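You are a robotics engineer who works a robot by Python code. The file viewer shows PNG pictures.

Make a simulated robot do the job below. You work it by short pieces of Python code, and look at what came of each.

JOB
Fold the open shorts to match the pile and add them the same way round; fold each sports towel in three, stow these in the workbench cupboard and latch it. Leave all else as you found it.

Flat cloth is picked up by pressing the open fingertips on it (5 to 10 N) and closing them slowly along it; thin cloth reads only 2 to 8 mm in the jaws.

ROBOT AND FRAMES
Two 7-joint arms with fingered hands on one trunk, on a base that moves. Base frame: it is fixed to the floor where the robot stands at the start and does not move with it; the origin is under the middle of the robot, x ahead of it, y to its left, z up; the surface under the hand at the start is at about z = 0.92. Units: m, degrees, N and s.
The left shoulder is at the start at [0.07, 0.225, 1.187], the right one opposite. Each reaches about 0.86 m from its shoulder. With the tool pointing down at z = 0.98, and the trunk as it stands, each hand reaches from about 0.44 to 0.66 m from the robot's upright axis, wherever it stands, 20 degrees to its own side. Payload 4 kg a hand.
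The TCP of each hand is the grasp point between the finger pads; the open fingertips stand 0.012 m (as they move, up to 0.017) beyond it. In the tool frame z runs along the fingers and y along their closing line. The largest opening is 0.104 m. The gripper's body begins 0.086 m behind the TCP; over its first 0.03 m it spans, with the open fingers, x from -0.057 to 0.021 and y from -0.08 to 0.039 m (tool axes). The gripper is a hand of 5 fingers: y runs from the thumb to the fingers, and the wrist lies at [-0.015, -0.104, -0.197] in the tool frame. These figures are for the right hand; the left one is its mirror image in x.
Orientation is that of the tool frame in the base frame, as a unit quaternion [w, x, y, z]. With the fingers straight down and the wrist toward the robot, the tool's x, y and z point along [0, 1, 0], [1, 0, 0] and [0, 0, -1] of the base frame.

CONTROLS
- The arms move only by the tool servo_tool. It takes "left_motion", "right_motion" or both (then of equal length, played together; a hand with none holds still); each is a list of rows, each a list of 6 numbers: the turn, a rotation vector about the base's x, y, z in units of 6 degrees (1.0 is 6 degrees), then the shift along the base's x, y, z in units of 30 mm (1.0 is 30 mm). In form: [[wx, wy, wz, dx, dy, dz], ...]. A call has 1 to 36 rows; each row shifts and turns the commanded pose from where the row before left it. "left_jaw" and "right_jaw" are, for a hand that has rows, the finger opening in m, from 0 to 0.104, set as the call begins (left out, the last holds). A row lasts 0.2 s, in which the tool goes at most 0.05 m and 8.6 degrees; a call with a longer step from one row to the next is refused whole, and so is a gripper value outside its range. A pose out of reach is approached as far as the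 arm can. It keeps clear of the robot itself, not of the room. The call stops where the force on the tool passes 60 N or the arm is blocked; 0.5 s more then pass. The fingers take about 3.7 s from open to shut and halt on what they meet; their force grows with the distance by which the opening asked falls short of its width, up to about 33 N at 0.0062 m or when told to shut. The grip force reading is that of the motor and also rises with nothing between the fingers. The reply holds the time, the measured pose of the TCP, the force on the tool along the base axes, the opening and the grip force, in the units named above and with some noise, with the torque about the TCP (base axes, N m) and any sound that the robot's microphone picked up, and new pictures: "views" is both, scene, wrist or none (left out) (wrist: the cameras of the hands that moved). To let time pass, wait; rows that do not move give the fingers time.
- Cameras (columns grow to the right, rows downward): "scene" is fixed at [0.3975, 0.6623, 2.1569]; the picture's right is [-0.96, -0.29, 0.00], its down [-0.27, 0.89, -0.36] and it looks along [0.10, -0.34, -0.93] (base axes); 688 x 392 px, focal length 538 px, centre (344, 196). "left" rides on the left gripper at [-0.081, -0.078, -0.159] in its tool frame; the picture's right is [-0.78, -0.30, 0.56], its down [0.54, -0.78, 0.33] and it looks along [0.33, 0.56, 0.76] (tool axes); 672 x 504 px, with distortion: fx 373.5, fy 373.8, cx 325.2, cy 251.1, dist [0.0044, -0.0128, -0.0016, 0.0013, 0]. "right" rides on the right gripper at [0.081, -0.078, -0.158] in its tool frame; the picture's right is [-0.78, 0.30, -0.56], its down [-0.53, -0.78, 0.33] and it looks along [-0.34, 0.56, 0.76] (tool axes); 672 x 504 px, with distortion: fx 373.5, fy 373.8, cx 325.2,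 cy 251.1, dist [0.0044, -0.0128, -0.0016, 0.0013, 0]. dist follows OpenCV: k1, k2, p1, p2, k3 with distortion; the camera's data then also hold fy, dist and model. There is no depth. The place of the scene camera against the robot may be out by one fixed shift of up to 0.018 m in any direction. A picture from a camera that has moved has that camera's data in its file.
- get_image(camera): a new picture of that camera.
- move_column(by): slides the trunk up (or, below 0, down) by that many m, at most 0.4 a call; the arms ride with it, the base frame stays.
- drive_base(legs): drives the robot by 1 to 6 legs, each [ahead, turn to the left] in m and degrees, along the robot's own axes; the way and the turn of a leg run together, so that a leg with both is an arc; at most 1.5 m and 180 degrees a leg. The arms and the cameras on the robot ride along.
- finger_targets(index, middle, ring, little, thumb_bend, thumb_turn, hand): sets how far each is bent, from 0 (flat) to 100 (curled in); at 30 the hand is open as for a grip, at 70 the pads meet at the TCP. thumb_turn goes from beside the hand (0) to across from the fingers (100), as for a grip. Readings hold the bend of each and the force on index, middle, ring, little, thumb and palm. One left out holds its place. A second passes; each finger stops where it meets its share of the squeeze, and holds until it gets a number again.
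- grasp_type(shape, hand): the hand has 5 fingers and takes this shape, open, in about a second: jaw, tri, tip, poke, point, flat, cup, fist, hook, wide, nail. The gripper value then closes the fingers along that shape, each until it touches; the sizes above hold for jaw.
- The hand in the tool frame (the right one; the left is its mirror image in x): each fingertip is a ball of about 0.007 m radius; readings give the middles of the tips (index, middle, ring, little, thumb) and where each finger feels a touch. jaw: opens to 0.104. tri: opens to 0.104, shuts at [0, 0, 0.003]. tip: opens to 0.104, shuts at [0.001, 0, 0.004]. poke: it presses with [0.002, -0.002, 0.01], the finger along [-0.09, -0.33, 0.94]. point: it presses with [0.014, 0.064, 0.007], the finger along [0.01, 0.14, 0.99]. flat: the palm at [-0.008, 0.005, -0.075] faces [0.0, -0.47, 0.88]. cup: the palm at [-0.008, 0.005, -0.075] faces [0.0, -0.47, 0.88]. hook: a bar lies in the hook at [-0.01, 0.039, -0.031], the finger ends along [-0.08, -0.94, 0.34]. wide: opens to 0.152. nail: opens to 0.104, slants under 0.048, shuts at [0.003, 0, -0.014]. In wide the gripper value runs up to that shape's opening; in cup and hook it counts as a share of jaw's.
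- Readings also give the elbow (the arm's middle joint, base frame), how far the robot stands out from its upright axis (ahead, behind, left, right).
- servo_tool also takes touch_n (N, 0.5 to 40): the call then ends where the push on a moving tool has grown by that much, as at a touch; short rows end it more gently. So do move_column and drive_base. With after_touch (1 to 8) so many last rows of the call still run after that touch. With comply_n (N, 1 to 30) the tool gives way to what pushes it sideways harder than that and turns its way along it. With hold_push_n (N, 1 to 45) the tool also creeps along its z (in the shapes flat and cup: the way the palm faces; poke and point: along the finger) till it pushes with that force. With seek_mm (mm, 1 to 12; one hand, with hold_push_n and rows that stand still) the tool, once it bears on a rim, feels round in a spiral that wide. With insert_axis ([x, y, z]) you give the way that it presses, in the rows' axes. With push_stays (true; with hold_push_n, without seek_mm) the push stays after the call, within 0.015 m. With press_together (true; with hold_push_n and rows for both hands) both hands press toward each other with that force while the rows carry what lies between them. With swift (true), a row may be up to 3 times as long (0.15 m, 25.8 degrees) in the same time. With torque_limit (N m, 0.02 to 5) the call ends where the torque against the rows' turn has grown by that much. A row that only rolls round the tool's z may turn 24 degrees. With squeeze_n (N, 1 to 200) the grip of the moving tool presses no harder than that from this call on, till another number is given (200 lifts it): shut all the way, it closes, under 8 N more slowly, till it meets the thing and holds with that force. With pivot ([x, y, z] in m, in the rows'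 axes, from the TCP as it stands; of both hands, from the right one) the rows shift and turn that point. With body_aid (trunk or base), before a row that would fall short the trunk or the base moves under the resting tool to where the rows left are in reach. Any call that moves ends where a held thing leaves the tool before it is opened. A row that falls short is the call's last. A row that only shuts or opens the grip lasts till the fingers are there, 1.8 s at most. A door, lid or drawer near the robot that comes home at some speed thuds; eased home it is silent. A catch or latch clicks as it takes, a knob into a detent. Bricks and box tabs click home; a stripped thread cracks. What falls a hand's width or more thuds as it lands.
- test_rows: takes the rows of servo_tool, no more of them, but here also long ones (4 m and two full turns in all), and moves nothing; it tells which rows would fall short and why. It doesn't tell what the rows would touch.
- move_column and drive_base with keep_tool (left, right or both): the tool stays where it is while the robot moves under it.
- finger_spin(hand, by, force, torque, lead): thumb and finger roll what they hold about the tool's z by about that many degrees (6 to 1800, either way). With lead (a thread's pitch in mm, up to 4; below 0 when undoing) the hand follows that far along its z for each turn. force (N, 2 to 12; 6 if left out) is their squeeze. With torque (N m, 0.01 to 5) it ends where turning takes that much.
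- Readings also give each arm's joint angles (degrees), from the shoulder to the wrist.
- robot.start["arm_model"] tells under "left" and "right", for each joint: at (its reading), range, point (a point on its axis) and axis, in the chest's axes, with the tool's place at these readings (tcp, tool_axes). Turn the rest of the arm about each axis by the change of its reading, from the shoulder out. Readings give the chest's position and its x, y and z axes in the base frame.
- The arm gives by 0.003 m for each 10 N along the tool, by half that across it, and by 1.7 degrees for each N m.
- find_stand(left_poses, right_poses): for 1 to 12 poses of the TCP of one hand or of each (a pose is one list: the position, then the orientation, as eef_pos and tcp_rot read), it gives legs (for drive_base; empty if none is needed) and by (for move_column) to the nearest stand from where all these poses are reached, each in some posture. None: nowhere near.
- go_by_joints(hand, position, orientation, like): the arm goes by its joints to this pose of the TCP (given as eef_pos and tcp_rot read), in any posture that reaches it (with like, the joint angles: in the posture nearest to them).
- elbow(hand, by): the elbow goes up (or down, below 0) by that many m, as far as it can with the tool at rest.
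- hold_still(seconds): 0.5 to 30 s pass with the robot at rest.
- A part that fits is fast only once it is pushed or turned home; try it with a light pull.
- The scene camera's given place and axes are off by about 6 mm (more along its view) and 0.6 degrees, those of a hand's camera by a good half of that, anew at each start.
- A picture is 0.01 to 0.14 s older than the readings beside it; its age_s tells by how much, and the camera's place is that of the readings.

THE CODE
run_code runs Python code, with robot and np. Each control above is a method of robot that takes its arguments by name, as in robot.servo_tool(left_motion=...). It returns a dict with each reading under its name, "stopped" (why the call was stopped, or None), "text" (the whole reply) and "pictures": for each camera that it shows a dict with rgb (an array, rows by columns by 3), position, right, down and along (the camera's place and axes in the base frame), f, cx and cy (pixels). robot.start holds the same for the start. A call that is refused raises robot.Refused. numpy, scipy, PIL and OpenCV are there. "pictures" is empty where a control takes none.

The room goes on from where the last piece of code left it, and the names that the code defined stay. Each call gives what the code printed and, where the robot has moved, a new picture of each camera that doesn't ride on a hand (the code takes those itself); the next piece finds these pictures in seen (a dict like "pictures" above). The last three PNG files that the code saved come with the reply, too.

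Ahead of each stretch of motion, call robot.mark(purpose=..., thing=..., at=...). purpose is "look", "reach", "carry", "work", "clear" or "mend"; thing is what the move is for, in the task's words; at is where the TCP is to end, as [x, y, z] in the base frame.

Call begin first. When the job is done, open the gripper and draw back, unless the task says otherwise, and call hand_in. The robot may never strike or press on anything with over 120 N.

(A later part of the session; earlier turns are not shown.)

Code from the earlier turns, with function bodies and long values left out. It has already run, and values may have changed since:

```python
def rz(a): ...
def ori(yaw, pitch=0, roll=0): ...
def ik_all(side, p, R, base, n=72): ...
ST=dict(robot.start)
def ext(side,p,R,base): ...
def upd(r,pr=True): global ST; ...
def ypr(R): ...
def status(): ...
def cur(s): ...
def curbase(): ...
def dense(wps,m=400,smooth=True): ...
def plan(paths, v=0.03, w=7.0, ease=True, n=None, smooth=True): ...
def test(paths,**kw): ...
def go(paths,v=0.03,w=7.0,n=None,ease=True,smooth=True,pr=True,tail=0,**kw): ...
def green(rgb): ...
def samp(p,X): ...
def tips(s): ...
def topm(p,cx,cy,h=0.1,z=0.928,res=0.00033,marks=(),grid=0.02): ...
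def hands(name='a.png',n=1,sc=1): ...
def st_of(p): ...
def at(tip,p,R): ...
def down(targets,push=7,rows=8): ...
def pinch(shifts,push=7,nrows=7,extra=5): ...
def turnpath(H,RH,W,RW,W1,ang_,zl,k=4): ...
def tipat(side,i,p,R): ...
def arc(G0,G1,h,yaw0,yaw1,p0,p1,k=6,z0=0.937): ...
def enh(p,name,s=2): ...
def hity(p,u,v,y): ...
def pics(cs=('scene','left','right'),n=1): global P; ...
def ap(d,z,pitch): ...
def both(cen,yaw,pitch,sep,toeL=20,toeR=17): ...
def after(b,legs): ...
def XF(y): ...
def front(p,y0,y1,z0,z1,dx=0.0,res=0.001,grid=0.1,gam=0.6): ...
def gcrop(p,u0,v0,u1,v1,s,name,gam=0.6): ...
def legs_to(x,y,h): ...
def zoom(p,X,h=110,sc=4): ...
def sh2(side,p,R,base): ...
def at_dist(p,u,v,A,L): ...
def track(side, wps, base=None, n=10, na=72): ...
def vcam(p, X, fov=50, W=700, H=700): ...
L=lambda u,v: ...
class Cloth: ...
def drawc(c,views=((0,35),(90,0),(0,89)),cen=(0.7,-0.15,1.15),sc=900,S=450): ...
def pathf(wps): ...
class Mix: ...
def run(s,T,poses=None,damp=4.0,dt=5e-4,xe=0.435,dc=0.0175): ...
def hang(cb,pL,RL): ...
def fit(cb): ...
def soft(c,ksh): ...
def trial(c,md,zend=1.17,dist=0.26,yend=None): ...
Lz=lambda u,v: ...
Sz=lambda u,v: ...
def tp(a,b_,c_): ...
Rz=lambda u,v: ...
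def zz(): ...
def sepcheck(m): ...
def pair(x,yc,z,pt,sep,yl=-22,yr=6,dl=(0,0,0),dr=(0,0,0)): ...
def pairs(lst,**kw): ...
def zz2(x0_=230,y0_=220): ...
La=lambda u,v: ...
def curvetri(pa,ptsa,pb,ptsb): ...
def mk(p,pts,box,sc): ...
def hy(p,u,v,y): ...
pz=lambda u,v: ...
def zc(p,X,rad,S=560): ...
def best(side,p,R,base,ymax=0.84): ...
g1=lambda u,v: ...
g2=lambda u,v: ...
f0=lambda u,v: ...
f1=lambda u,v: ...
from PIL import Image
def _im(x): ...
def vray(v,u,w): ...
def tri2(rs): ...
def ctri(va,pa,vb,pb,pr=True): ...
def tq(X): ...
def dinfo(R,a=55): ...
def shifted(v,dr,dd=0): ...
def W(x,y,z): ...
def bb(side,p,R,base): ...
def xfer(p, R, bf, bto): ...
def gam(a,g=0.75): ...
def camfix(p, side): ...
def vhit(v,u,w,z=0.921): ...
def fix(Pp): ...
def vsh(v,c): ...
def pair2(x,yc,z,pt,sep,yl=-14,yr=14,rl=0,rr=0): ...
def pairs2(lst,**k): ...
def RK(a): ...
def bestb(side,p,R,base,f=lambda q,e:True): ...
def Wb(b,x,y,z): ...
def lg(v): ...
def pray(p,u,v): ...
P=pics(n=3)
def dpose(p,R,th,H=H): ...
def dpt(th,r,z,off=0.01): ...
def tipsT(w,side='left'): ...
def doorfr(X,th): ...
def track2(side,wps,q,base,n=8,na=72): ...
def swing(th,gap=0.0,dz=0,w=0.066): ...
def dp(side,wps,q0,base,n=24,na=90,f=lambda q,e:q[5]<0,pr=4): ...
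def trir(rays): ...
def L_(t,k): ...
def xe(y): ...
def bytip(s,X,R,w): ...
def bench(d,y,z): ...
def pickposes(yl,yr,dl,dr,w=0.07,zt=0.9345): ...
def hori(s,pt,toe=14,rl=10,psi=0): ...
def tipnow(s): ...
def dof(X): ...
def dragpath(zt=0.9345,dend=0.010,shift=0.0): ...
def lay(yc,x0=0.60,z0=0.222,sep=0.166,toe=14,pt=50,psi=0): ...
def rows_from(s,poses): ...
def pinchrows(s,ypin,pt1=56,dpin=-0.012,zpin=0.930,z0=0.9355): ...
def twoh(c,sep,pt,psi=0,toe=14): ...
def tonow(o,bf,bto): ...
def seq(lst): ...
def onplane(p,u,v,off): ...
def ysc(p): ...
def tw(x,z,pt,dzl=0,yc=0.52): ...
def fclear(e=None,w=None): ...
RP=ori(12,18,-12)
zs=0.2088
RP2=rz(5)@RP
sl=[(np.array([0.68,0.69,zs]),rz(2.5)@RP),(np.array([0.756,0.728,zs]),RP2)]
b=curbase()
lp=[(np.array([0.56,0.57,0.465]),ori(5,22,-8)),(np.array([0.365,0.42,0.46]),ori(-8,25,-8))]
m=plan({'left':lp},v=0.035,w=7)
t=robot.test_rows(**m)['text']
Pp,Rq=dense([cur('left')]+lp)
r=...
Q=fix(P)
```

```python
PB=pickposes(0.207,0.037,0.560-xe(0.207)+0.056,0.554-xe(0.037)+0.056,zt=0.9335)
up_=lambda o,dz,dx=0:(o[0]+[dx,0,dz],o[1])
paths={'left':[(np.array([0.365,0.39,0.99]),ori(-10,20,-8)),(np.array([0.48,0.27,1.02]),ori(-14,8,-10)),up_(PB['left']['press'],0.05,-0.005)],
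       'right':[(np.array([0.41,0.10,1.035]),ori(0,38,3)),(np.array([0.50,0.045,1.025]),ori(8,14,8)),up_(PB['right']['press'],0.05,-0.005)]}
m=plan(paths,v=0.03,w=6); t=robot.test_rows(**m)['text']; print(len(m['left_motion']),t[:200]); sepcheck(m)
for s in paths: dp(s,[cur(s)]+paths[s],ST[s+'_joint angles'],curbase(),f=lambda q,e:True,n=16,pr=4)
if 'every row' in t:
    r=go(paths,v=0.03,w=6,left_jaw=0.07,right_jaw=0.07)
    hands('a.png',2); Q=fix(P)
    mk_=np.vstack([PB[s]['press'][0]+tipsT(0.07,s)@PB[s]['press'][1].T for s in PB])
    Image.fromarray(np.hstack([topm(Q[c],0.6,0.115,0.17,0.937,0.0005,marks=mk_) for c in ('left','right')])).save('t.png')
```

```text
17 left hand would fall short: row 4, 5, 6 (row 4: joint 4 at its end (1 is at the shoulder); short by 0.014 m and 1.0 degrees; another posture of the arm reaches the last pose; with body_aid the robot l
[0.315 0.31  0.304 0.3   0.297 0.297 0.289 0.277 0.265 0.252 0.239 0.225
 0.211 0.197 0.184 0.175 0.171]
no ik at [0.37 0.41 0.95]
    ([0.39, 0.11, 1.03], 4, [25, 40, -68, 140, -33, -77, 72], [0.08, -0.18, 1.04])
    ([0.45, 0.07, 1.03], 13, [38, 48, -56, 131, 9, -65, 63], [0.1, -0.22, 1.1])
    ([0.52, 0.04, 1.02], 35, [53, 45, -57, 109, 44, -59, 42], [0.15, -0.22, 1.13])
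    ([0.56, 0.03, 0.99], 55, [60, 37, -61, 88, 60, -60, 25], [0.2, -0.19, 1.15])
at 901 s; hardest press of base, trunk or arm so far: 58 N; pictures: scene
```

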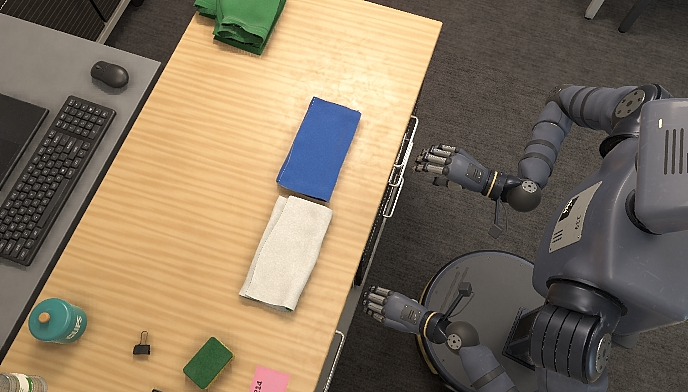

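```python
paths={'left':[(np.array([0.365,0.32,0.925]),ori(-10,25,-8)),(np.array([0.40,0.255,0.995]),ori(-12,22,-9)),(np.array([0.49,0.22,1.015]),ori(-15,8,-10)),up_(PB['left']['press'],0.05,-0.005)],
       'right':[(np.array([0.40,0.09,1.035]),ori(-3,42,2)),(np.array([0.45,0.055,1.035]),ori(3,28,5)),(np.array([0.51,0.04,1.02]),ori(9,10,9)),up_(PB['right']['press'],0.05,-0.005)]}
m=plan(paths,v=0.03,w=6); t=robot.test_rows(**m)['text']; print(len(m['left_motion']),t[:200]); sepcheck(m)
Pp,Rq=dense([cur('left')]+paths['left'])
for i in range(0,300,25):
    T=Pp[i]+tipsT(0.07)@Rq[i].as_matrix().T; print(round(dof(T[2]),3),T[2,2].round(3),round(dof(T[4]),3),T[4,2].round(3),end=' | ')
if 'every row' in t:
    r=go(paths,v=0.03,w=6,left_jaw=0.07,right_jaw=0.07)
    hands('a.png',2); Q=fix(P)
    mk_=np.vstack([PB[s]['press'][0]+tipsT(0.07,s)@PB[s]['press'][1].T for s in PB])
    Image.fromarray(np.hstack([topm(Q[c],0.6,0.115,0.17,0.937,0.0005,marks=mk_) for c in ('left','right')])).save('t.png')
```

```text
16 every row is in reach
left fingertips at the last pose, as now bent (base frame): [[0.606, 0.184, 0.988], [0.61, 0.2, 0.985], [0.616, 0.216, 0.986], [0.622, 0.233, 0.996], [0.526, 0.214, 0.988]]
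right
[0.313 0.302 0.287 0.273 0.258 0.243 0.229 0.217 0.206 0.197 0.189 0.182
 0.177 0.173 0.171 0.171]
-0.044 0.875 -0.122 0.84 | -0.043 0.89 -0.121 0.855 | -0.041 0.906 -0.12 0.871 | -0.04 0.922 -0.119 0.888 | -0.039 0.939 -0.118 0.904 | -0.035 0.957 -0.115 0.924 | -0.025 0.977 -0.106 0.945 | -0.013 0.995 -0.094 0.964 | 0.0 1.006 -0.082 0.977 | 0.019 1.011 -0.065 0.986 | 0.044 1.015 -0.041 0.995 | 0.071 1.017 -0.016 1.002 | t 904.4 stopped: None base [-0.0329, 0.2706, -10.6] chest z 1.2743
  left [0.5679, 0.2015, 0.9903] z=[-0.05 -0.17 -0.98] y=[ 0.96 -0.28 -0.  ] F [-1.6, 0.1, 0.3] open 0.0709 gf 0.0 ff [0.0, 0.0, 0.0, 0.0, 0.1, 0.1] q [42, 13, -37, 95, 23, -84, 39] elb [0.311, 0.499, 1.044]
  right [0.5614, 0.0311, 0.9896] z=[-0.03  0.17 -0.98] y=[0.98 0.21 0.  ] F [-0.2, -1.2, 1.9] open 0.0709 gf 0.1 ff [0.0, 0.1, 0.0, 0.1, 0.0, 0.0] q [65, 38, -69, 87, 64, -56, 27] elb [0.201, -0.195, 1.167]
at 904 s; hardest press of base, trunk or arm so far: 58 N; pictures: scene, a.png, t.png
```

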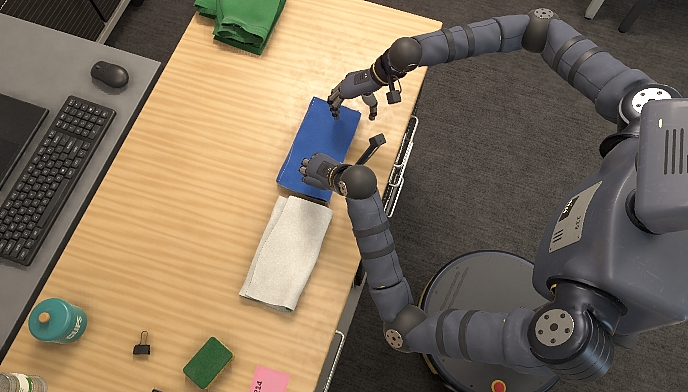

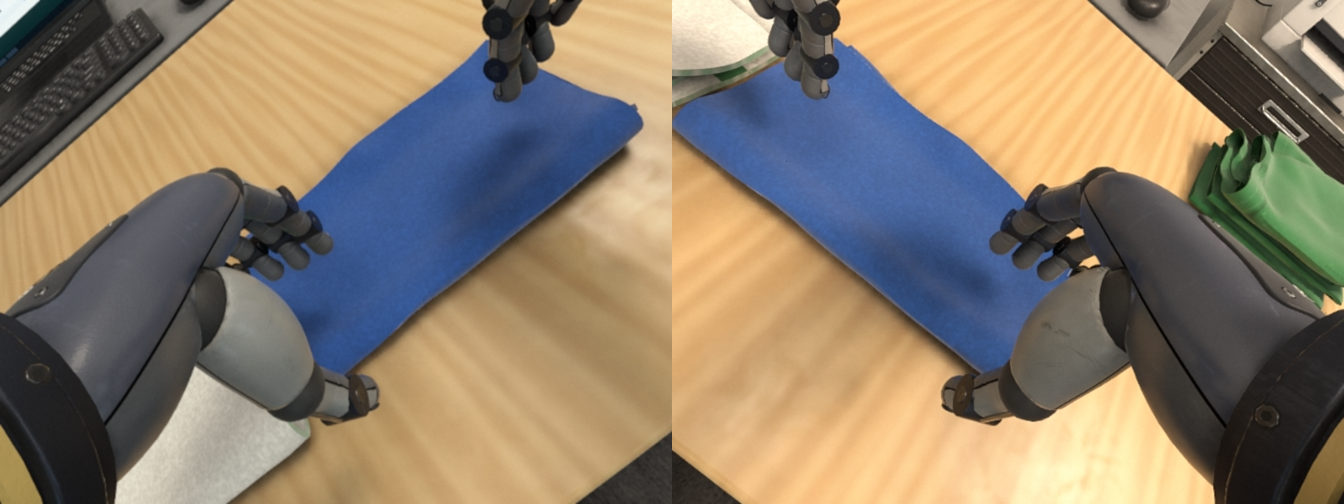

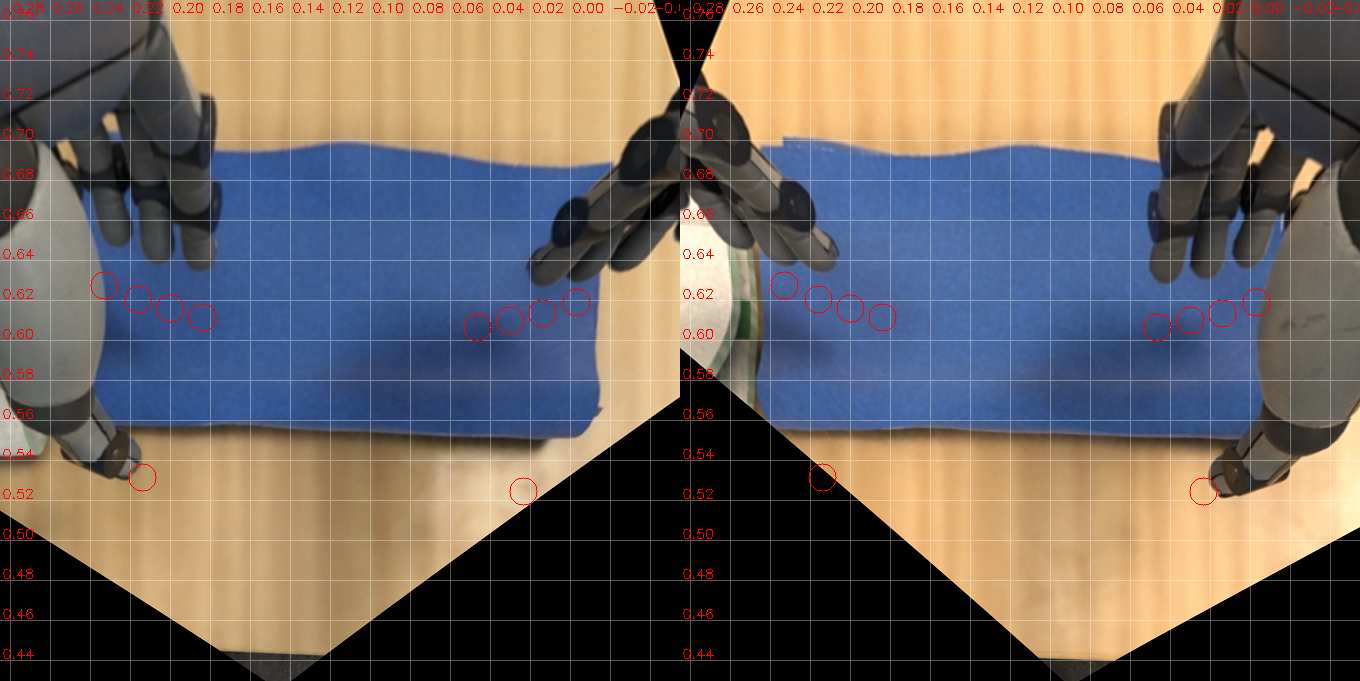

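```python
F0={s:ST[s+'_contact_force'][2] for s in ('left','right')}
r=go({s:[up_(PB[s]['press'],0.02),PB[s]['press']] for s in PB},v=0.011)
print({s:(round(ST[s+'_contact_force'][2]-F0[s],1),tips(s)[1]) for s in F0})
```

```text
t 906.3 stopped: None base [-0.033, 0.2706, -10.6] chest z 1.2744
  left [0.5726, 0.2023, 0.9416] z=[-0.04 -0.16 -0.99] y=[ 0.96 -0.28  0.01] F [-1.1, 0.6, 5.8] open 0.0706 gf 0.1 ff [0.1, 0.1, 0.0, 0.0, 0.0, 0.0] q [38, 13, -39, 91, 20, -77, 38] elb [0.297, 0.502, 1.03]
  right [0.5669, 0.0318, 0.9414] z=[-0.03  0.17 -0.98] y=[0.98 0.2  0.01] F [0.8, -2.5, 4.1] open 0.0709 gf 0.1 ff [0.0, 0.0, 0.1, 0.1, 0.0, 0.0] q [61, 36, -70, 82, 61, -51, 26] elb [0.2, -0.184, 1.146]
{'left': (5.5, array([0.6149, 0.2005, 0.9363])), 'right': (2.2, array([0.6107, 0.0305, 0.9356]))}
at 906 s; hardest press of base, trunk or arm so far: 58 N; pictures: scene
```

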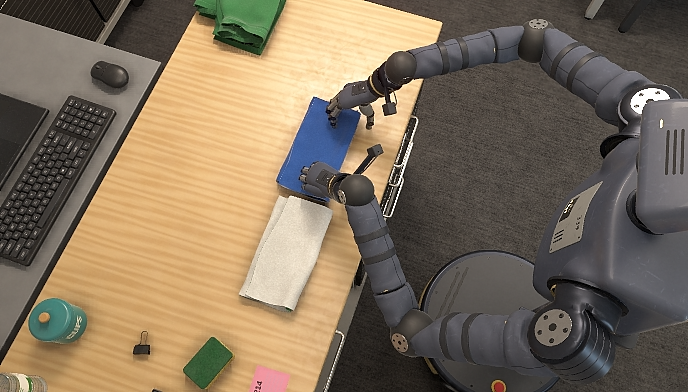

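```python
def dragpath2(zt,dend=0.010,shift=0.0):
    o={}
    for s in ('left','right'):
        X=tipnow(s); d0=dof(X); y=X[1]+0.04*d0+shift; z=zt[s]
        o[s]=[bytip(s,bench(d0-0.012,y-shift*0.7,z),hori(s,0),0.07),bytip(s,bench(0.05,y,z),hori(s,0),0.07),bytip(s,bench(0.028,y,z),hori(s,12),0.07),bytip(s,bench(dend,y,z),hori(s,26,14,8),0.07)]
    return o
paths=dragpath2({'left':0.936,'right':0.9345},shift=-0.01)
pin=twoh(bench(-0.012,0.112,0.93),0.166,56)
full={s:paths[s]+[pin[s],(pin[s][0]+[0,0,0.12],pin[s][1])] for s in paths}
m=plan(full,v=0.02); t=robot.test_rows(**m)['text']; print(len(m['left_motion']),t[:300])
robot.mark(purpose='work',thing='blue sports towel',at=paths['left'][-1][0].round(3).tolist())
if 'every row' in t:
    r=go(paths,v=0.014,w=5)
    print(tips('left')[[1,4]],tips('right')[[1,4]])
    hands('a.png',2); Q=fix(P)
    Image.fromarray(np.hstack([topm(Q[c],0.47,0.115,0.16,0.93,0.00072) for c in ('left','right','scene')])).save('t.png')
```

```text
23 every row is in reach
left fingertips at the last pose, as now bent (base frame): [[0.452, 0.183, 1.08], [0.457, 0.199, 1.08], [0.459, 0.216, 1.083], [0.454, 0.233, 1.092], [0.407, 0.202, 1.011]]
right fingertips at the last pose, as now bent (base frame): [[0.448, 0.04, 1.08], [0.451, 0.024, 1.08],
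t 910.2 stopped: None base [-0.0329, 0.2706, -10.6] chest z 1.2736
  left [0.4085, 0.1959, 0.9226] z=[ 0.38 -0.25 -0.89] y=[ 0.88 -0.2   0.43] F [1.4, -0.1, 2.8] open 0.069 gf 0.0 ff [0.0, 0.0, 0.0, 0.0, 0.1, 0.0] q [9, 20, -56, 122, -30, -69, 62] elb [0.154, 0.563, 0.964]
  right [0.4033, 0.0321, 0.9221] z=[ 0.4   0.21 -0.89] y=[0.89 0.12 0.43] F [-0.5, -1.5, 6.4] open 0.0716 gf 0.1 ff [0.0, 0.0, 0.0, 0.0, 0.0, 0.0] q [21, 60, -58, 124, -6, -35, 73] elb [0.014, -0.249, 1.11]
[[0.4492 0.1973 0.9355]
 [0.3717 0.2032 0.9015]] [[0.4455 0.0283 0.9365]
 [0.3662 0.0272 0.9009]]
at 910 s; hardest press of base, trunk or arm so far: 58 N; pictures: scene, a.png, t.png
```

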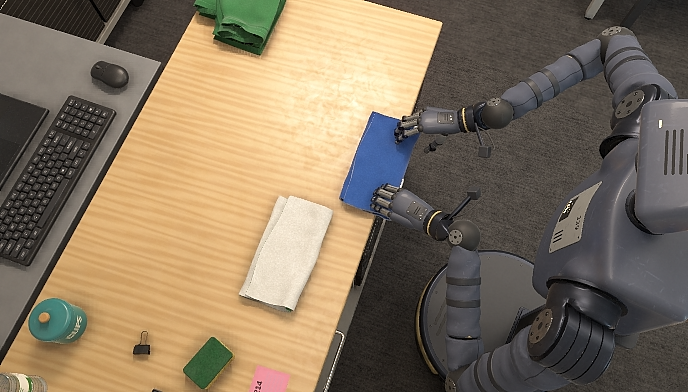

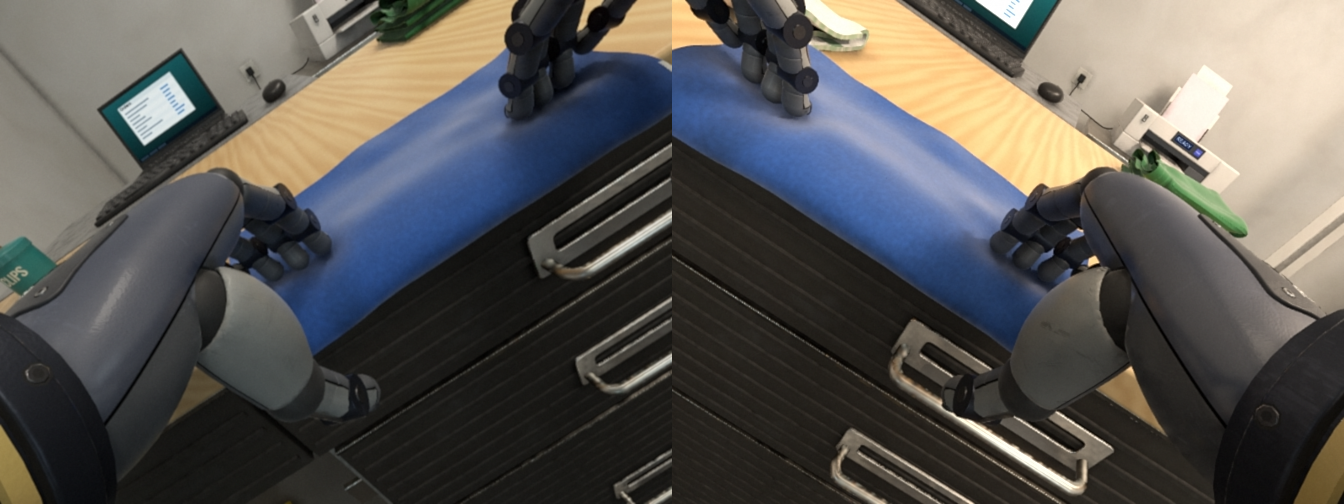

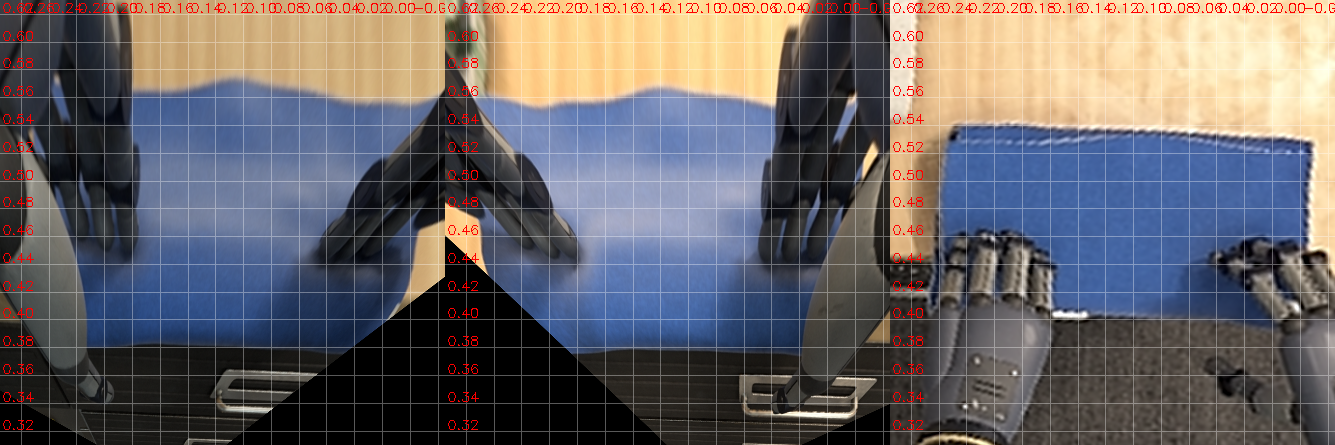

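```python
def pinchrows2(s,ypin,pt1=66,dpin=-0.012,zpin=0.930):
    X=tipnow(s); Rf=hori(s,pt1,14,0); Pf=bench(dpin,ypin,zpin); ps=[]
    Xe=Pf+Rf@tipsT(0.008,s)[1]+Rf[:,1]*0.006
    for i,u in enumerate((0.12,0.32,0.53,0.73,0.9,1.0)):
        R=hori(s,26+(pt1-26)*u,14,8*(1-u)); v=(i+1)/6
        Xi=X+(Xe-X)*np.array([v**2,v,v**0.7]); ps.append(bytip(s,Xi,R,0.07))
    p5=ps[-1][0]
    for i in range(1,8): ps.append((p5+(Pf-p5)*i/7,Rf))
    ws=[0.07]*6+[max(0.008,0.07-0.007*(i+1)) for i in range(7)]
    print(s,[tuple(round(float(x),3) for x in (dof(p+R@tipsT(w,s)[4]),(p+R@tipsT(w,s)[4])[2],dof(p+R@tipsT(w,s)[1]),(p+R@tipsT(w,s)[1])[2])) for (p,R),w in list(zip(ps,ws))[1::2]])
    return rows_from(s,ps)+[[0]*6]*4
m={'left_motion':pinchrows2('left',0.194),'right_motion':pinchrows2('right',0.030)}
t=robot.test_rows(**m)['text']; print(t[:200])
if 'every row' in t:
    robot.mark(purpose='reach',thing='blue sports towel',at=bench(-0.012,0.194,0.93).round(3).tolist())
    r=upd(robot.servo_tool(**{k:v[:6] for k,v in m.items()}))
    if not r['stopped']:
        r=upd(robot.servo_tool(**{k:v[6:] for k,v in m.items()},left_jaw=0.0,right_jaw=0.0))
    hands('a.png',2); Q=fix(P)
```

```text
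left [(-0.061, 0.888, 0.007, 0.939), (-0.046, 0.873, 0.005, 0.942), (-0.036, 0.867, 0.001, 0.944), (-0.031, 0.88, 0.001, 0.944), (-0.025, 0.892, 0.001, 0.944), (-0.019, 0.905, 0.001, 0.944)]
right [(-0.058, 0.889, 0.01, 0.94), (-0.044, 0.873, 0.007, 0.942), (-0.036, 0.867, 0.001, 0.944), (-0.031, 0.88, 0.001, 0.944), (-0.025, 0.892, 0.001, 0.944), (-0.019, 0.905, 0.001, 0.944)]
every row is in reach
left fingertips at the last pose, as now bent (base frame): [[0.446, 0.184, 0.966], [0.452, 0.2, 0.965], [0.453, 0.217, 0.968], [0.447, 0.235, 0.974], [0.414, 0.199, 0.888]]
righ
t 912.8 stopped: None base [-0.033, 0.2707, -10.6] chest z 1.2735
  left [0.4189, 0.1973, 0.9054] z=[ 0.87 -0.26 -0.41] y=[ 0.4  -0.11  0.91] F [-0.6, 1.0, -3.5] open 0.0709 gf 0.1 ff [0.0, 0.0, 0.0, 0.0, 0.0, 0.0] q [5, 20, -66, 97, -96, -63, 107] elb [0.13, 0.567, 0.959]
  right [0.4129, 0.0276, 0.9051] z=[ 0.89  0.18 -0.41] y=[0.4  0.09 0.91] F [2.6, -0.4, 1.3] open 0.0713 gf 0.2 ff [0.1, 0.1, 0.0, 0.0, 0.0, 0.1] q [-19, -1, 7, 101, -54, 36, 56] elb [-0.092, 0.059, 0.955]
t 915.5 stopped: None base [-0.0329, 0.2707, -10.6] chest z 1.2737
  left [0.4281, 0.1946, 0.9297] z=[ 0.88 -0.26 -0.41] y=[ 0.39 -0.11  0.91] F [-1.4, -0.3, -1.9] open 0.0 gf 5.8 ff [0.1, 0.0, 0.1, 0.1, 0.0, 0.0] q [6, 20, -65, 101, -93, -61, 103] elb [0.135, 0.567, 0.96]
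  right [0.422, 0.0305, 0.9299] z=[ 0.89  0.19 -0.41] y=[0.4  0.09 0.91] F [0.3, 0.3, 4.5] open 0.001 gf 6.1 ff [0.0, 0.0, 0.0, 0.1, 0.0, 0.1] q [-18, 7, -1, 104, -44, 26, 51] elb [-0.097, 0.016, 0.956]
at 916 s; hardest press of base, trunk or arm so far: 58 N; pictures: scene, a.png
```

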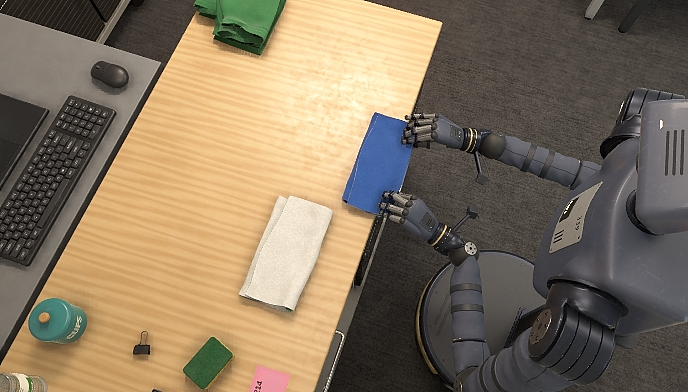

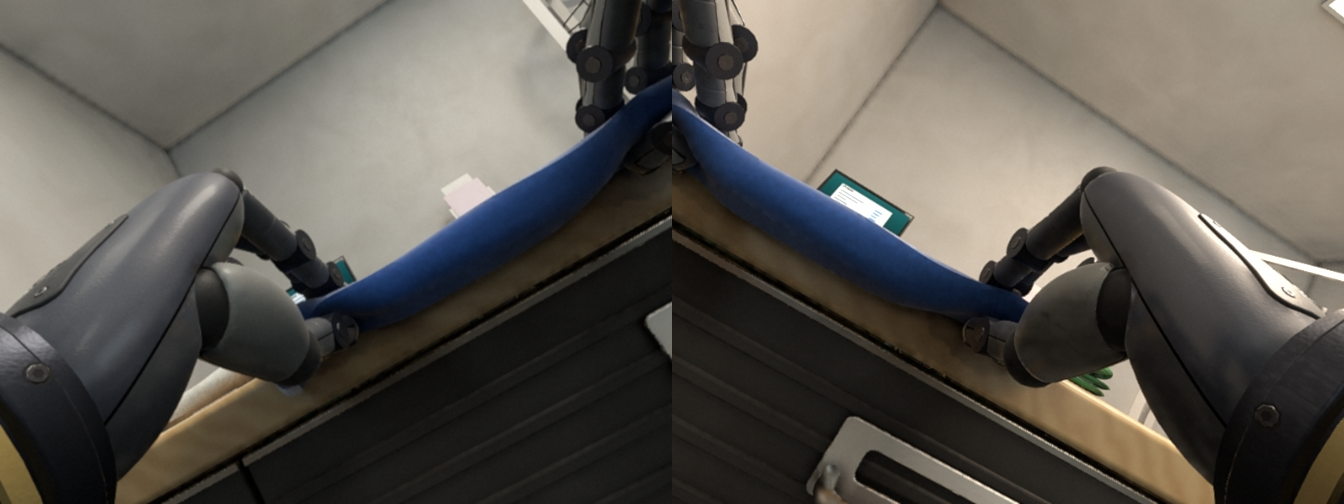

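```python
r=upd(robot.hold_still(seconds=0.8))
print(ST['left_bend'],ST['right_bend'],ST['left_fingertips'],ST['right_fingertips'])
hands('a.png',2); Q=fix(P)
```

```text
t 917.2 stopped: None base [-0.0329, 0.2707, -10.6] chest z 1.2736
  left [0.4281, 0.1947, 0.9312] z=[ 0.88 -0.26 -0.41] y=[ 0.39 -0.12  0.91] F [-1.3, -0.4, 0.0] open 0.0 gf 32.9 ff [0.0, 0.0, 0.1, 0.1, 0.0, 0.1] q [6, 20, -65, 101, -93, -61, 103] elb [0.135, 0.567, 0.96]
  right [0.4218, 0.0309, 0.9316] z=[ 0.89  0.18 -0.41] y=[0.4  0.09 0.91] F [0.7, 1.5, 6.6] open 0.0 gf 32.9 ff [0.1, 0.0, 0.1, 0.1, 0.1, 0.1] q [-18, 7, -1, 105, -44, 26, 51] elb [-0.097, 0.015, 0.956]
[67.0, 70.0, 70.0, 72.0, 67.0, 100.0] [68.0, 70.0, 71.0, 48.0, 67.0, 100.0] [[-0.0055, 0.006, 0.004], [0.0061, 0.0061, 0.0038], [0.0295, 0.0041, 0.0005], [0.0417, 0.0019, -0.0125], [-0.0011, -0.012, 0.0035]] [[0.0063, 0.0059, 0.0051], [-0.0094, 0.0052, 0.0045], [-0.0282, 0.0038, 0.0004], [-0.0429, 0.0363, -0.0118], [-0.0005, -0.0132, 0.0033]]
at 917 s; hardest press of base, trunk or arm so far: 58 N; pictures: scene, a.png
```

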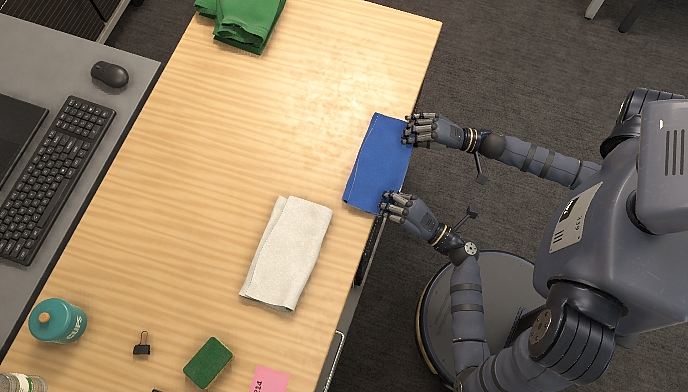

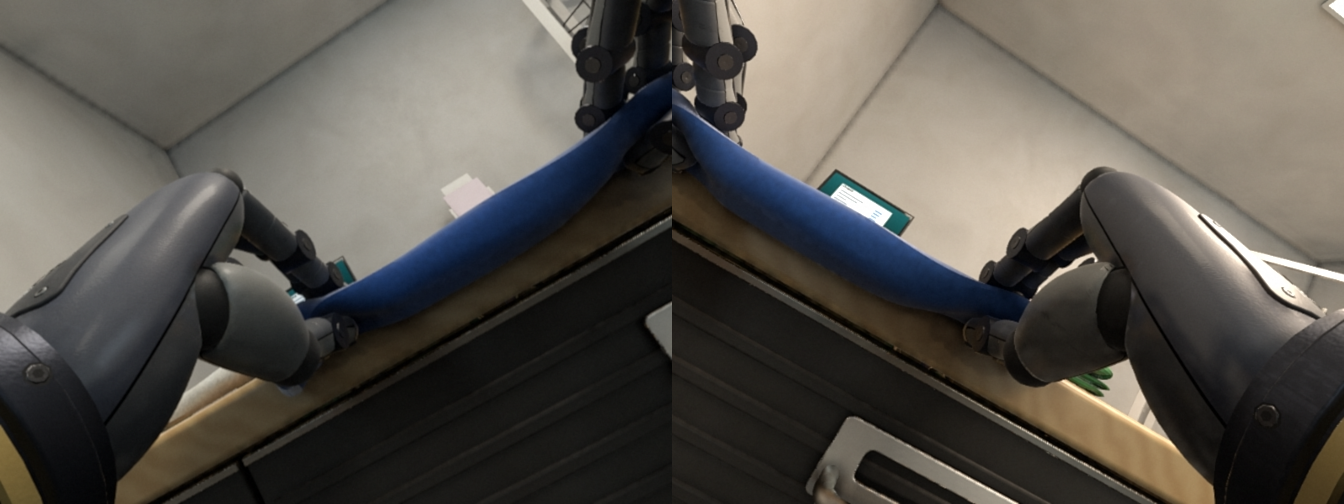

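```python
b=curbase(); bS=(*after(b,[[-0.10,20]])[:3],b[3]); print(bS)
sep=0.165; c0=(cur('left')[0]+cur('right')[0])/2
cn=tonow(twoh((0.36,0.45,1.095),sep,58,psi=-5),bS,b); cc=(cn['left'][0]+cn['right'][0])/2; print(cc); dpsi=b[2]-bS[2]-5
lift=[twoh(c0+[0.012,0.0,0.055],sep,65),twoh(c0*0.8+cc*0.2+[0.005,0,0.09],sep,62,dpsi*0.2),twoh(c0*0.4+cc*0.6+[0,0,0.055],sep,59,dpsi*0.6),cn]
m=plan(seq(lift),v=0.02,w=5); t=robot.test_rows(**m)['text']; print(len(m['left_motion']),t[:200]); sepcheck(m)
if 'every row' in t:
    robot.mark(purpose='carry',thing='blue sports towel',at=[0.55,0.655,0.218])
    r=go(seq(lift),v=0.02,w=5)
    hands('a.png',2); Q=fix(P)
```

```text
(np.float64(-0.13238762173599056), np.float64(0.27174187002345246), 9.4, 1.2736)
[0.49076089 0.26980136 1.095     ]
17 every row is in reach
left fingertips at the last pose, as now bent (base frame): [[0.531, 0.334, 1.095], [0.538, 0.344, 1.096], [0.55, 0.364, 1.095], [0.55, 0.381, 1.101], [0.525, 0.345, 1.081]]
righ
[0.164 0.164 0.165 0.165 0.165 0.165 0.165 0.165 0.165 0.165 0.165 0.165
 0.165 0.165 0.165 0.165 0.165]
t 921.1 stopped: None base [-0.0329, 0.2707, -10.6] chest z 1.2738
  left [0.5291, 0.3433, 1.0924] z=[ 0.64 -0.56 -0.54] y=[ 0.41 -0.34  0.84] F [-2.0, -3.0, -3.3] open 0.0 gf 33.1 ff [0.1, 0.0, 0.0, 0.0, 0.0, 0.1] q [13, 60, -33, 124, -43, -15, 99] elb [0.181, 0.746, 1.108]
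  right [0.4532, 0.1965, 1.0915] z=[ 0.82 -0.19 -0.53] y=[ 0.52 -0.13  0.85] F [1.5, 2.3, 0.1] open 0.0 gf 33.0 ff [0.0, 0.0, 0.0, 0.1, 0.1, 0.0] q [8, 1, -54, 121, -68, -63, 54] elb [0.05, 0.039, 0.948]
at 921 s; hardest press of base, trunk or arm so far: 58 N; pictures: scene, a.png
```

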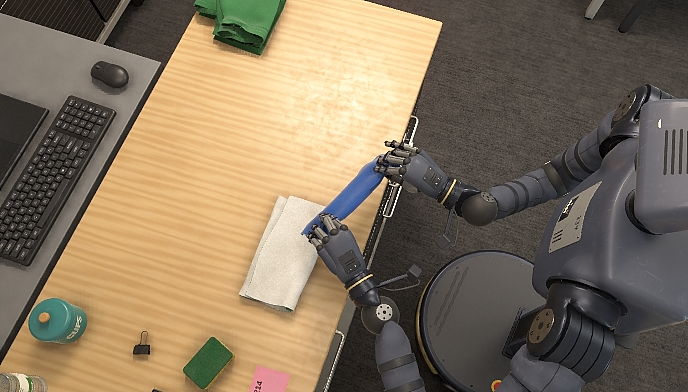

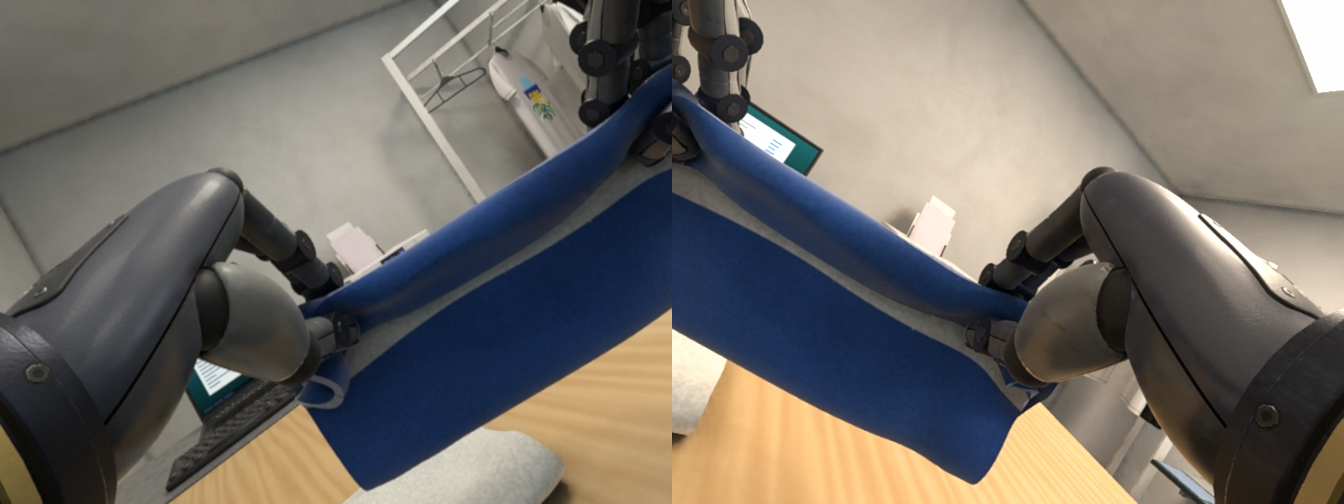

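```python
r=upd(robot.drive_base(legs=[[-0.10,20]]),False); print(r['stopped'],curbase())
upd(robot.elbow(hand='left',by=-0.115),False)
upd(robot.elbow(hand='right',by=0.065))
print(tips('left')[:,0].max(),tips('right')[:,0].max(),ST['stands out'])
ok=ST['left_elbow'][1]<0.705 and tips('left')[:,0].max()<0.40 and not r['stopped']
if ok:
    r=upd(robot.move_column(by=-0.33),False)
    if not r['stopped']: r=upd(robot.move_column(by=-0.30))
    hands('a.png',2); Q=fix(P)
```

```text
None (-0.134, 0.2694, 9.2, 1.2738)
t 927.9 stopped: None base [-0.1339, 0.2694, 9.2] chest z 1.2738
  left [0.37, 0.5341, 1.0926] z=[ 0.79 -0.3  -0.54] y=[ 0.5  -0.18  0.84] F [-0.1, -0.7, -2.7] open 0.0 gf 32.9 ff [0.0, 0.0, 0.0, 0.0, 0.1, 0.0] q [-1, 34, -5, 124, 55, -21, -16] elb [-0.116, 0.687, 0.997]
  right [0.3495, 0.3703, 1.0908] z=[ 0.84  0.1  -0.53] y=[0.53 0.06 0.85] F [3.2, 1.8, 0.8] open 0.0 gf 33.5 ff [0.0, 0.0, 0.1, 0.0, 0.0, 0.0] q [35, 14, -76, 121, -55, -91, 69] elb [0.168, 0.036, 1.01]
0.3788 0.3648 [0.56, 0.27, 0.48, 0.35]
t 936.9 stopped: None base [-0.1339, 0.2694, 9.2] chest z 0.6443
  left [0.3706, 0.5339, 0.4639] z=[ 0.79 -0.3  -0.53] y=[ 0.5  -0.18  0.84] F [-1.3, -1.4, -2.2] open 0.0 gf 33.5 ff [0.0, 0.0, 0.0, 0.1, 0.0, 0.0] q [0, 33, -5, 124, 55, -21, -16] elb [-0.115, 0.687, 0.368]
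  right [0.3493, 0.3703, 0.4615] z=[ 0.84  0.1  -0.53] y=[0.53 0.06 0.85] F [2.3, 0.4, -0.5] open 0.0 gf 33.0 ff [0.0, 0.1, 0.0, 0.0, 0.1, 0.0] q [35, 14, -76, 121, -55, -91, 69] elb [0.168, 0.037, 0.38]
at 937 s; hardest press of base, trunk or arm so far: 58 N; pictures: scene, a.png
```

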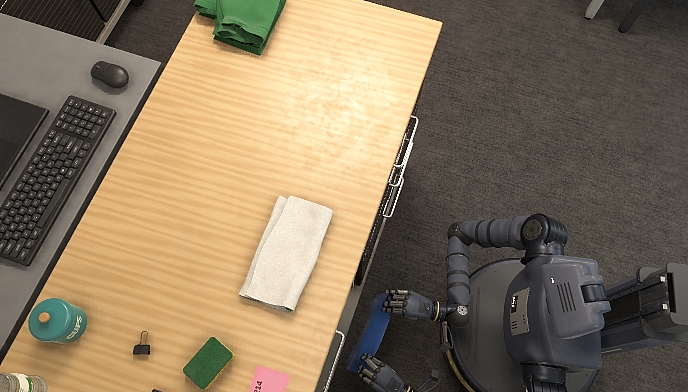

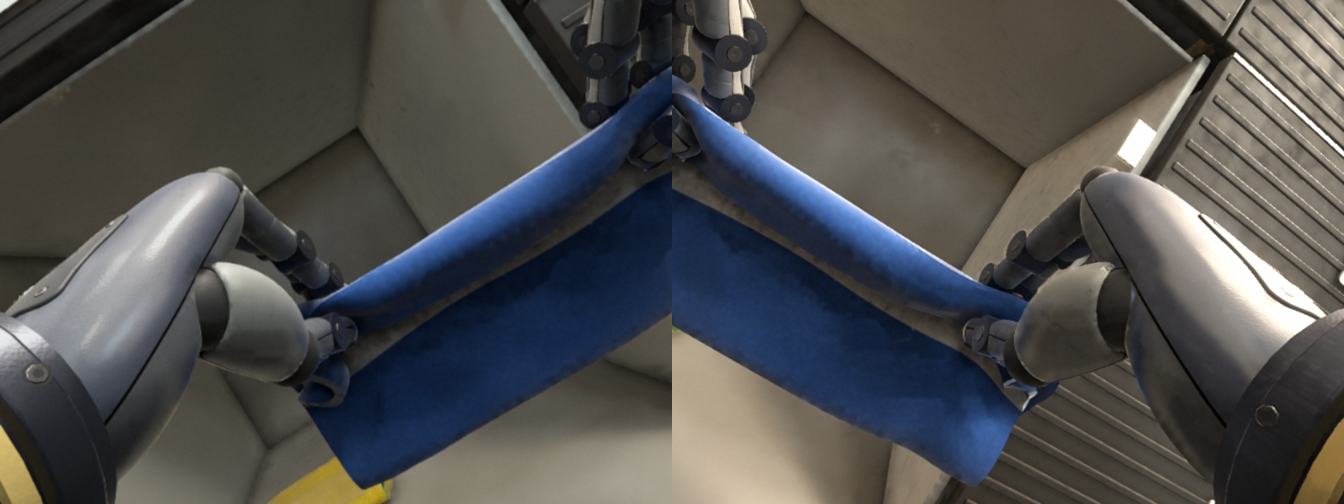

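```python
def hanginfo(cam,u,v,uu):
    pl=cur('left')[0]; pr_=cur('right')[0]; cc=(pl+pr_)/2; u_=(pl-pr_)/np.linalg.norm(pl-pr_); n_=np.cross(u_,[0,0,1])
    o,d=pray(Q[cam],u,v); X=o+d*((cc+u_*uu-o)@u_)/(d@u_); return round(float((X-cc)@n_),3),round(float(X[2]-cc[2]),3)
print([hanginfo('left',367,488,x) for x in (0.125,0.132)],[hanginfo('right',303,484,-x) for x in (0.125,0.132)])
r=upd(robot.drive_base(legs=[[0.10,5]])); b=curbase()
sep=0.165
lay0=[tw(0.53,0.42,57,0,0.565),tw(0.62,0.35,56,0,0.575),tw(0.648,0.305,56,0,0.575)]
lay1=[tw(0.632,0.28,55,0,0.575),tw(0.595,0.245,53,0,0.575),tw(0.562,0.222,51,0,0.575),tw(0.548,0.216,50,0,0.575)]
m=plan(seq(lay0+lay1),v=0.022,w=6); t=robot.test_rows(**m)['text']; print(len(m['left_motion']),t[:200])
def worst(lst):
    for o in lst:
        rl=ik_all('left',*o['left'],curbase()); rr=[x for x in ik_all('right',*o['right'],curbase()) if x[1][1]<14]
        dl=min(0.811+0.105*(x[2][0]+0.13)-x[2][1] for x in rl)
        print(o['left'][0].round(3),'door %.3f'%dl,'forearm',min(fclear(x[2],x[3]) for x in rr),'elbow x %.3f'%max(x[2][0] for x in rr),'ext %.3f %.3f'%(ext('left',*o['left'],curbase()),ext('right',*o['right'],curbase())))
worst(lay0+lay1)
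```

```text
[(0.023, -0.097), (0.043, -0.108)] [(-0.003, -0.081), (0.015, -0.089)]
t 938.9 stopped: None base [-0.0396, 0.2885, 14.4] chest z 0.6443
  left [0.4418, 0.5977, 0.4627] z=[ 0.81 -0.23 -0.54] y=[ 0.52 -0.14  0.84] F [-0.7, -1.4, -3.5] open 0.0 gf 33.3 ff [0.0, 0.1, 0.1, 0.0, 0.1, 0.1] q [0, 34, -5, 124, 55, -20, -16] elb [-0.056, 0.706, 0.368]
  right [0.4359, 0.4331, 0.4614] z=[ 0.83  0.18 -0.54] y=[0.53 0.11 0.84] F [1.4, 0.6, -0.8] open 0.0 gf 33.0 ff [0.1, 0.0, 0.0, 0.0, 0.1, 0.1] q [35, 13, -76, 121, -55, -91, 69] elb [0.285, 0.084, 0.38]
22 every row is in reach
left fingertips at the last pose, as now bent (base frame): [[0.556, 0.652, 0.217], [0.56, 0.664, 0.218], [0.556, 0.687, 0.215], [0.555, 0.702, 0.226], [0.546, 0.661, 0.205]]
rig
[0.533 0.65  0.42 ] door -0.002 forearm 0.089 elbow x 0.400 ext 0.455 0.456
[0.623 0.657 0.35 ] door 0.062 forearm 0.062 elbow x 0.389 ext 0.559 0.541
[0.651 0.656 0.305] door 0.111 forearm 0.06 elbow x 0.373 ext 0.603 0.581
[0.635 0.656 0.28 ] door 0.109 forearm 0.072 elbow x 0.365 ext 0.603 0.584
[0.598 0.658 0.245] door 0.095 forearm 0.094 elbow x 0.353 ext 0.593 0.582
[0.565 0.659 0.222] door 0.080 forearm 0.112 elbow x 0.345 ext 0.582 0.578
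[0.551 0.66  0.216] door 0.072 forearm 0.117 elbow x 0.343 ext 0.574 0.574
at 940 s; hardest press of base, trunk or arm so far: 58 N; pictures: scene
```

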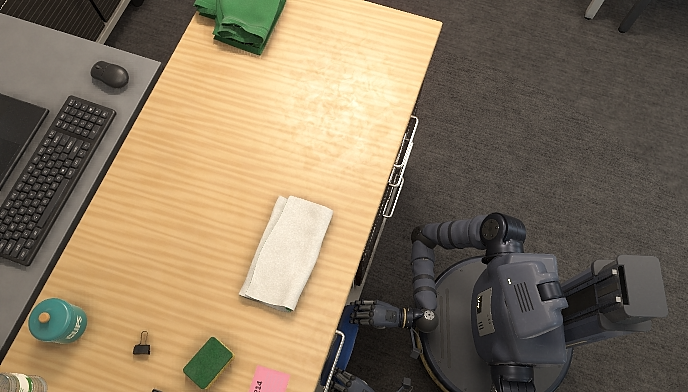

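```python
yc=0.567
lay0=[tw(0.50,0.375,57,0,0.52),tw(0.59,0.335,56,0,0.55),tw(0.645,0.305,56,0,yc)]
lay1=[tw(0.634,0.282,55,0,yc),tw(0.597,0.247,53,0,yc),tw(0.565,0.224,51,0,yc),tw(0.549,0.217,50,0,yc)]
worst(lay0+lay1[-1:])
m=plan(seq(lay0+lay1),v=0.022,w=6); t=robot.test_rows(**m)['text']; print(len(m['left_motion']),t[:100])
if 'every row' in t:
    r=go(seq(lay0),v=0.022,w=6); print(fclear())
    hands('a.png',2); Q=fix(P)
    Image.fromarray(np.hstack([gam(P[c]['rgb'],0.7) for c in ('left','right')])).save('a.png')
```

```text
[0.503 0.606 0.375] door 0.005 forearm 0.094 elbow x 0.400 ext 0.437 0.433
[0.593 0.633 0.335] door 0.052 forearm 0.074 elbow x 0.393 ext 0.535 0.517
[0.648 0.648 0.305] door 0.108 forearm 0.057 elbow x 0.377 ext 0.598 0.574
[0.552 0.651 0.217] door 0.073 forearm 0.113 elbow x 0.347 ext 0.572 0.568
21 every row is in reach
left fingertips at the last pose, as now bent (base frame): [[0.557, 0.644, 0.
t 943.4 stopped: None base [-0.0396, 0.2885, 14.3] chest z 0.6446
  left [0.6483, 0.6468, 0.3056] z=[ 0.8  -0.24 -0.56] y=[ 0.54 -0.16  0.83] F [-1.9, -0.7, -1.9] open 0.0 gf 33.1 ff [0.0, 0.1, 0.0, 0.0, 0.1, 0.1] q [52, 31, -76, 50, 47, 30, 20] elb [0.162, 0.733, 0.468]
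  right [0.6413, 0.483, 0.3054] z=[ 0.81  0.17 -0.56] y=[0.55 0.11 0.83] F [0.9, 0.5, 1.5] open 0.0 gf 33.1 ff [0.0, 0.0, 0.0, 0.0, 0.1, 0.1] q [44, 4, -74, 62, -57, -60, 107] elb [0.314, 0.146, 0.41]
0.078
at 944 s; hardest press of base, trunk or arm so far: 58 N; pictures: scene, a.png
```

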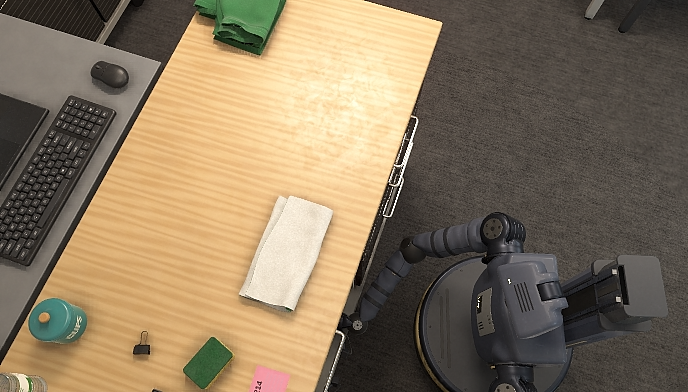

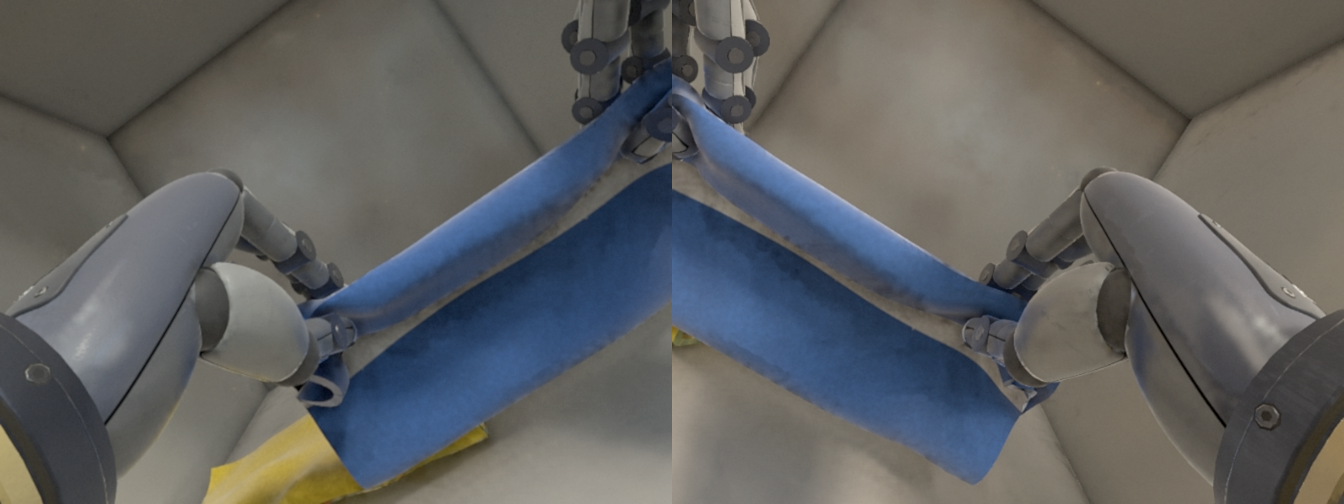

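```python
r=go(seq(lay1),v=0.011,w=6); print(fclear())
hands('a.png',2); Q=fix(P)
Image.fromarray(np.hstack([gam(P[c]['rgb'],0.7) for c in ('left','right')])).save('a.png')
```

```text
t 947.4 stopped: None base [-0.0396, 0.2885, 14.3] chest z 0.6445
  left [0.5526, 0.6518, 0.2168] z=[ 0.74 -0.21 -0.64] y=[ 0.62 -0.18  0.76] F [-0.5, -1.7, -2.6] open 0.0 gf 32.8 ff [0.0, 0.0, 0.0, 0.0, 0.0, 0.0] q [39, 39, -74, 62, 51, 30, 9] elb [0.093, 0.757, 0.439]
  right [0.546, 0.4866, 0.2159] z=[ 0.75  0.15 -0.64] y=[0.63 0.13 0.77] F [3.6, 3.1, -0.3] open 0.0 gf 33.0 ff [0.0, 0.0, 0.0, 0.1, 0.0, 0.0] q [34, 2, -78, 63, -59, -67, 108] elb [0.265, 0.146, 0.372]
0.152
at 947 s; hardest press of base, trunk or arm so far: 58 N; pictures: scene, a.png
```

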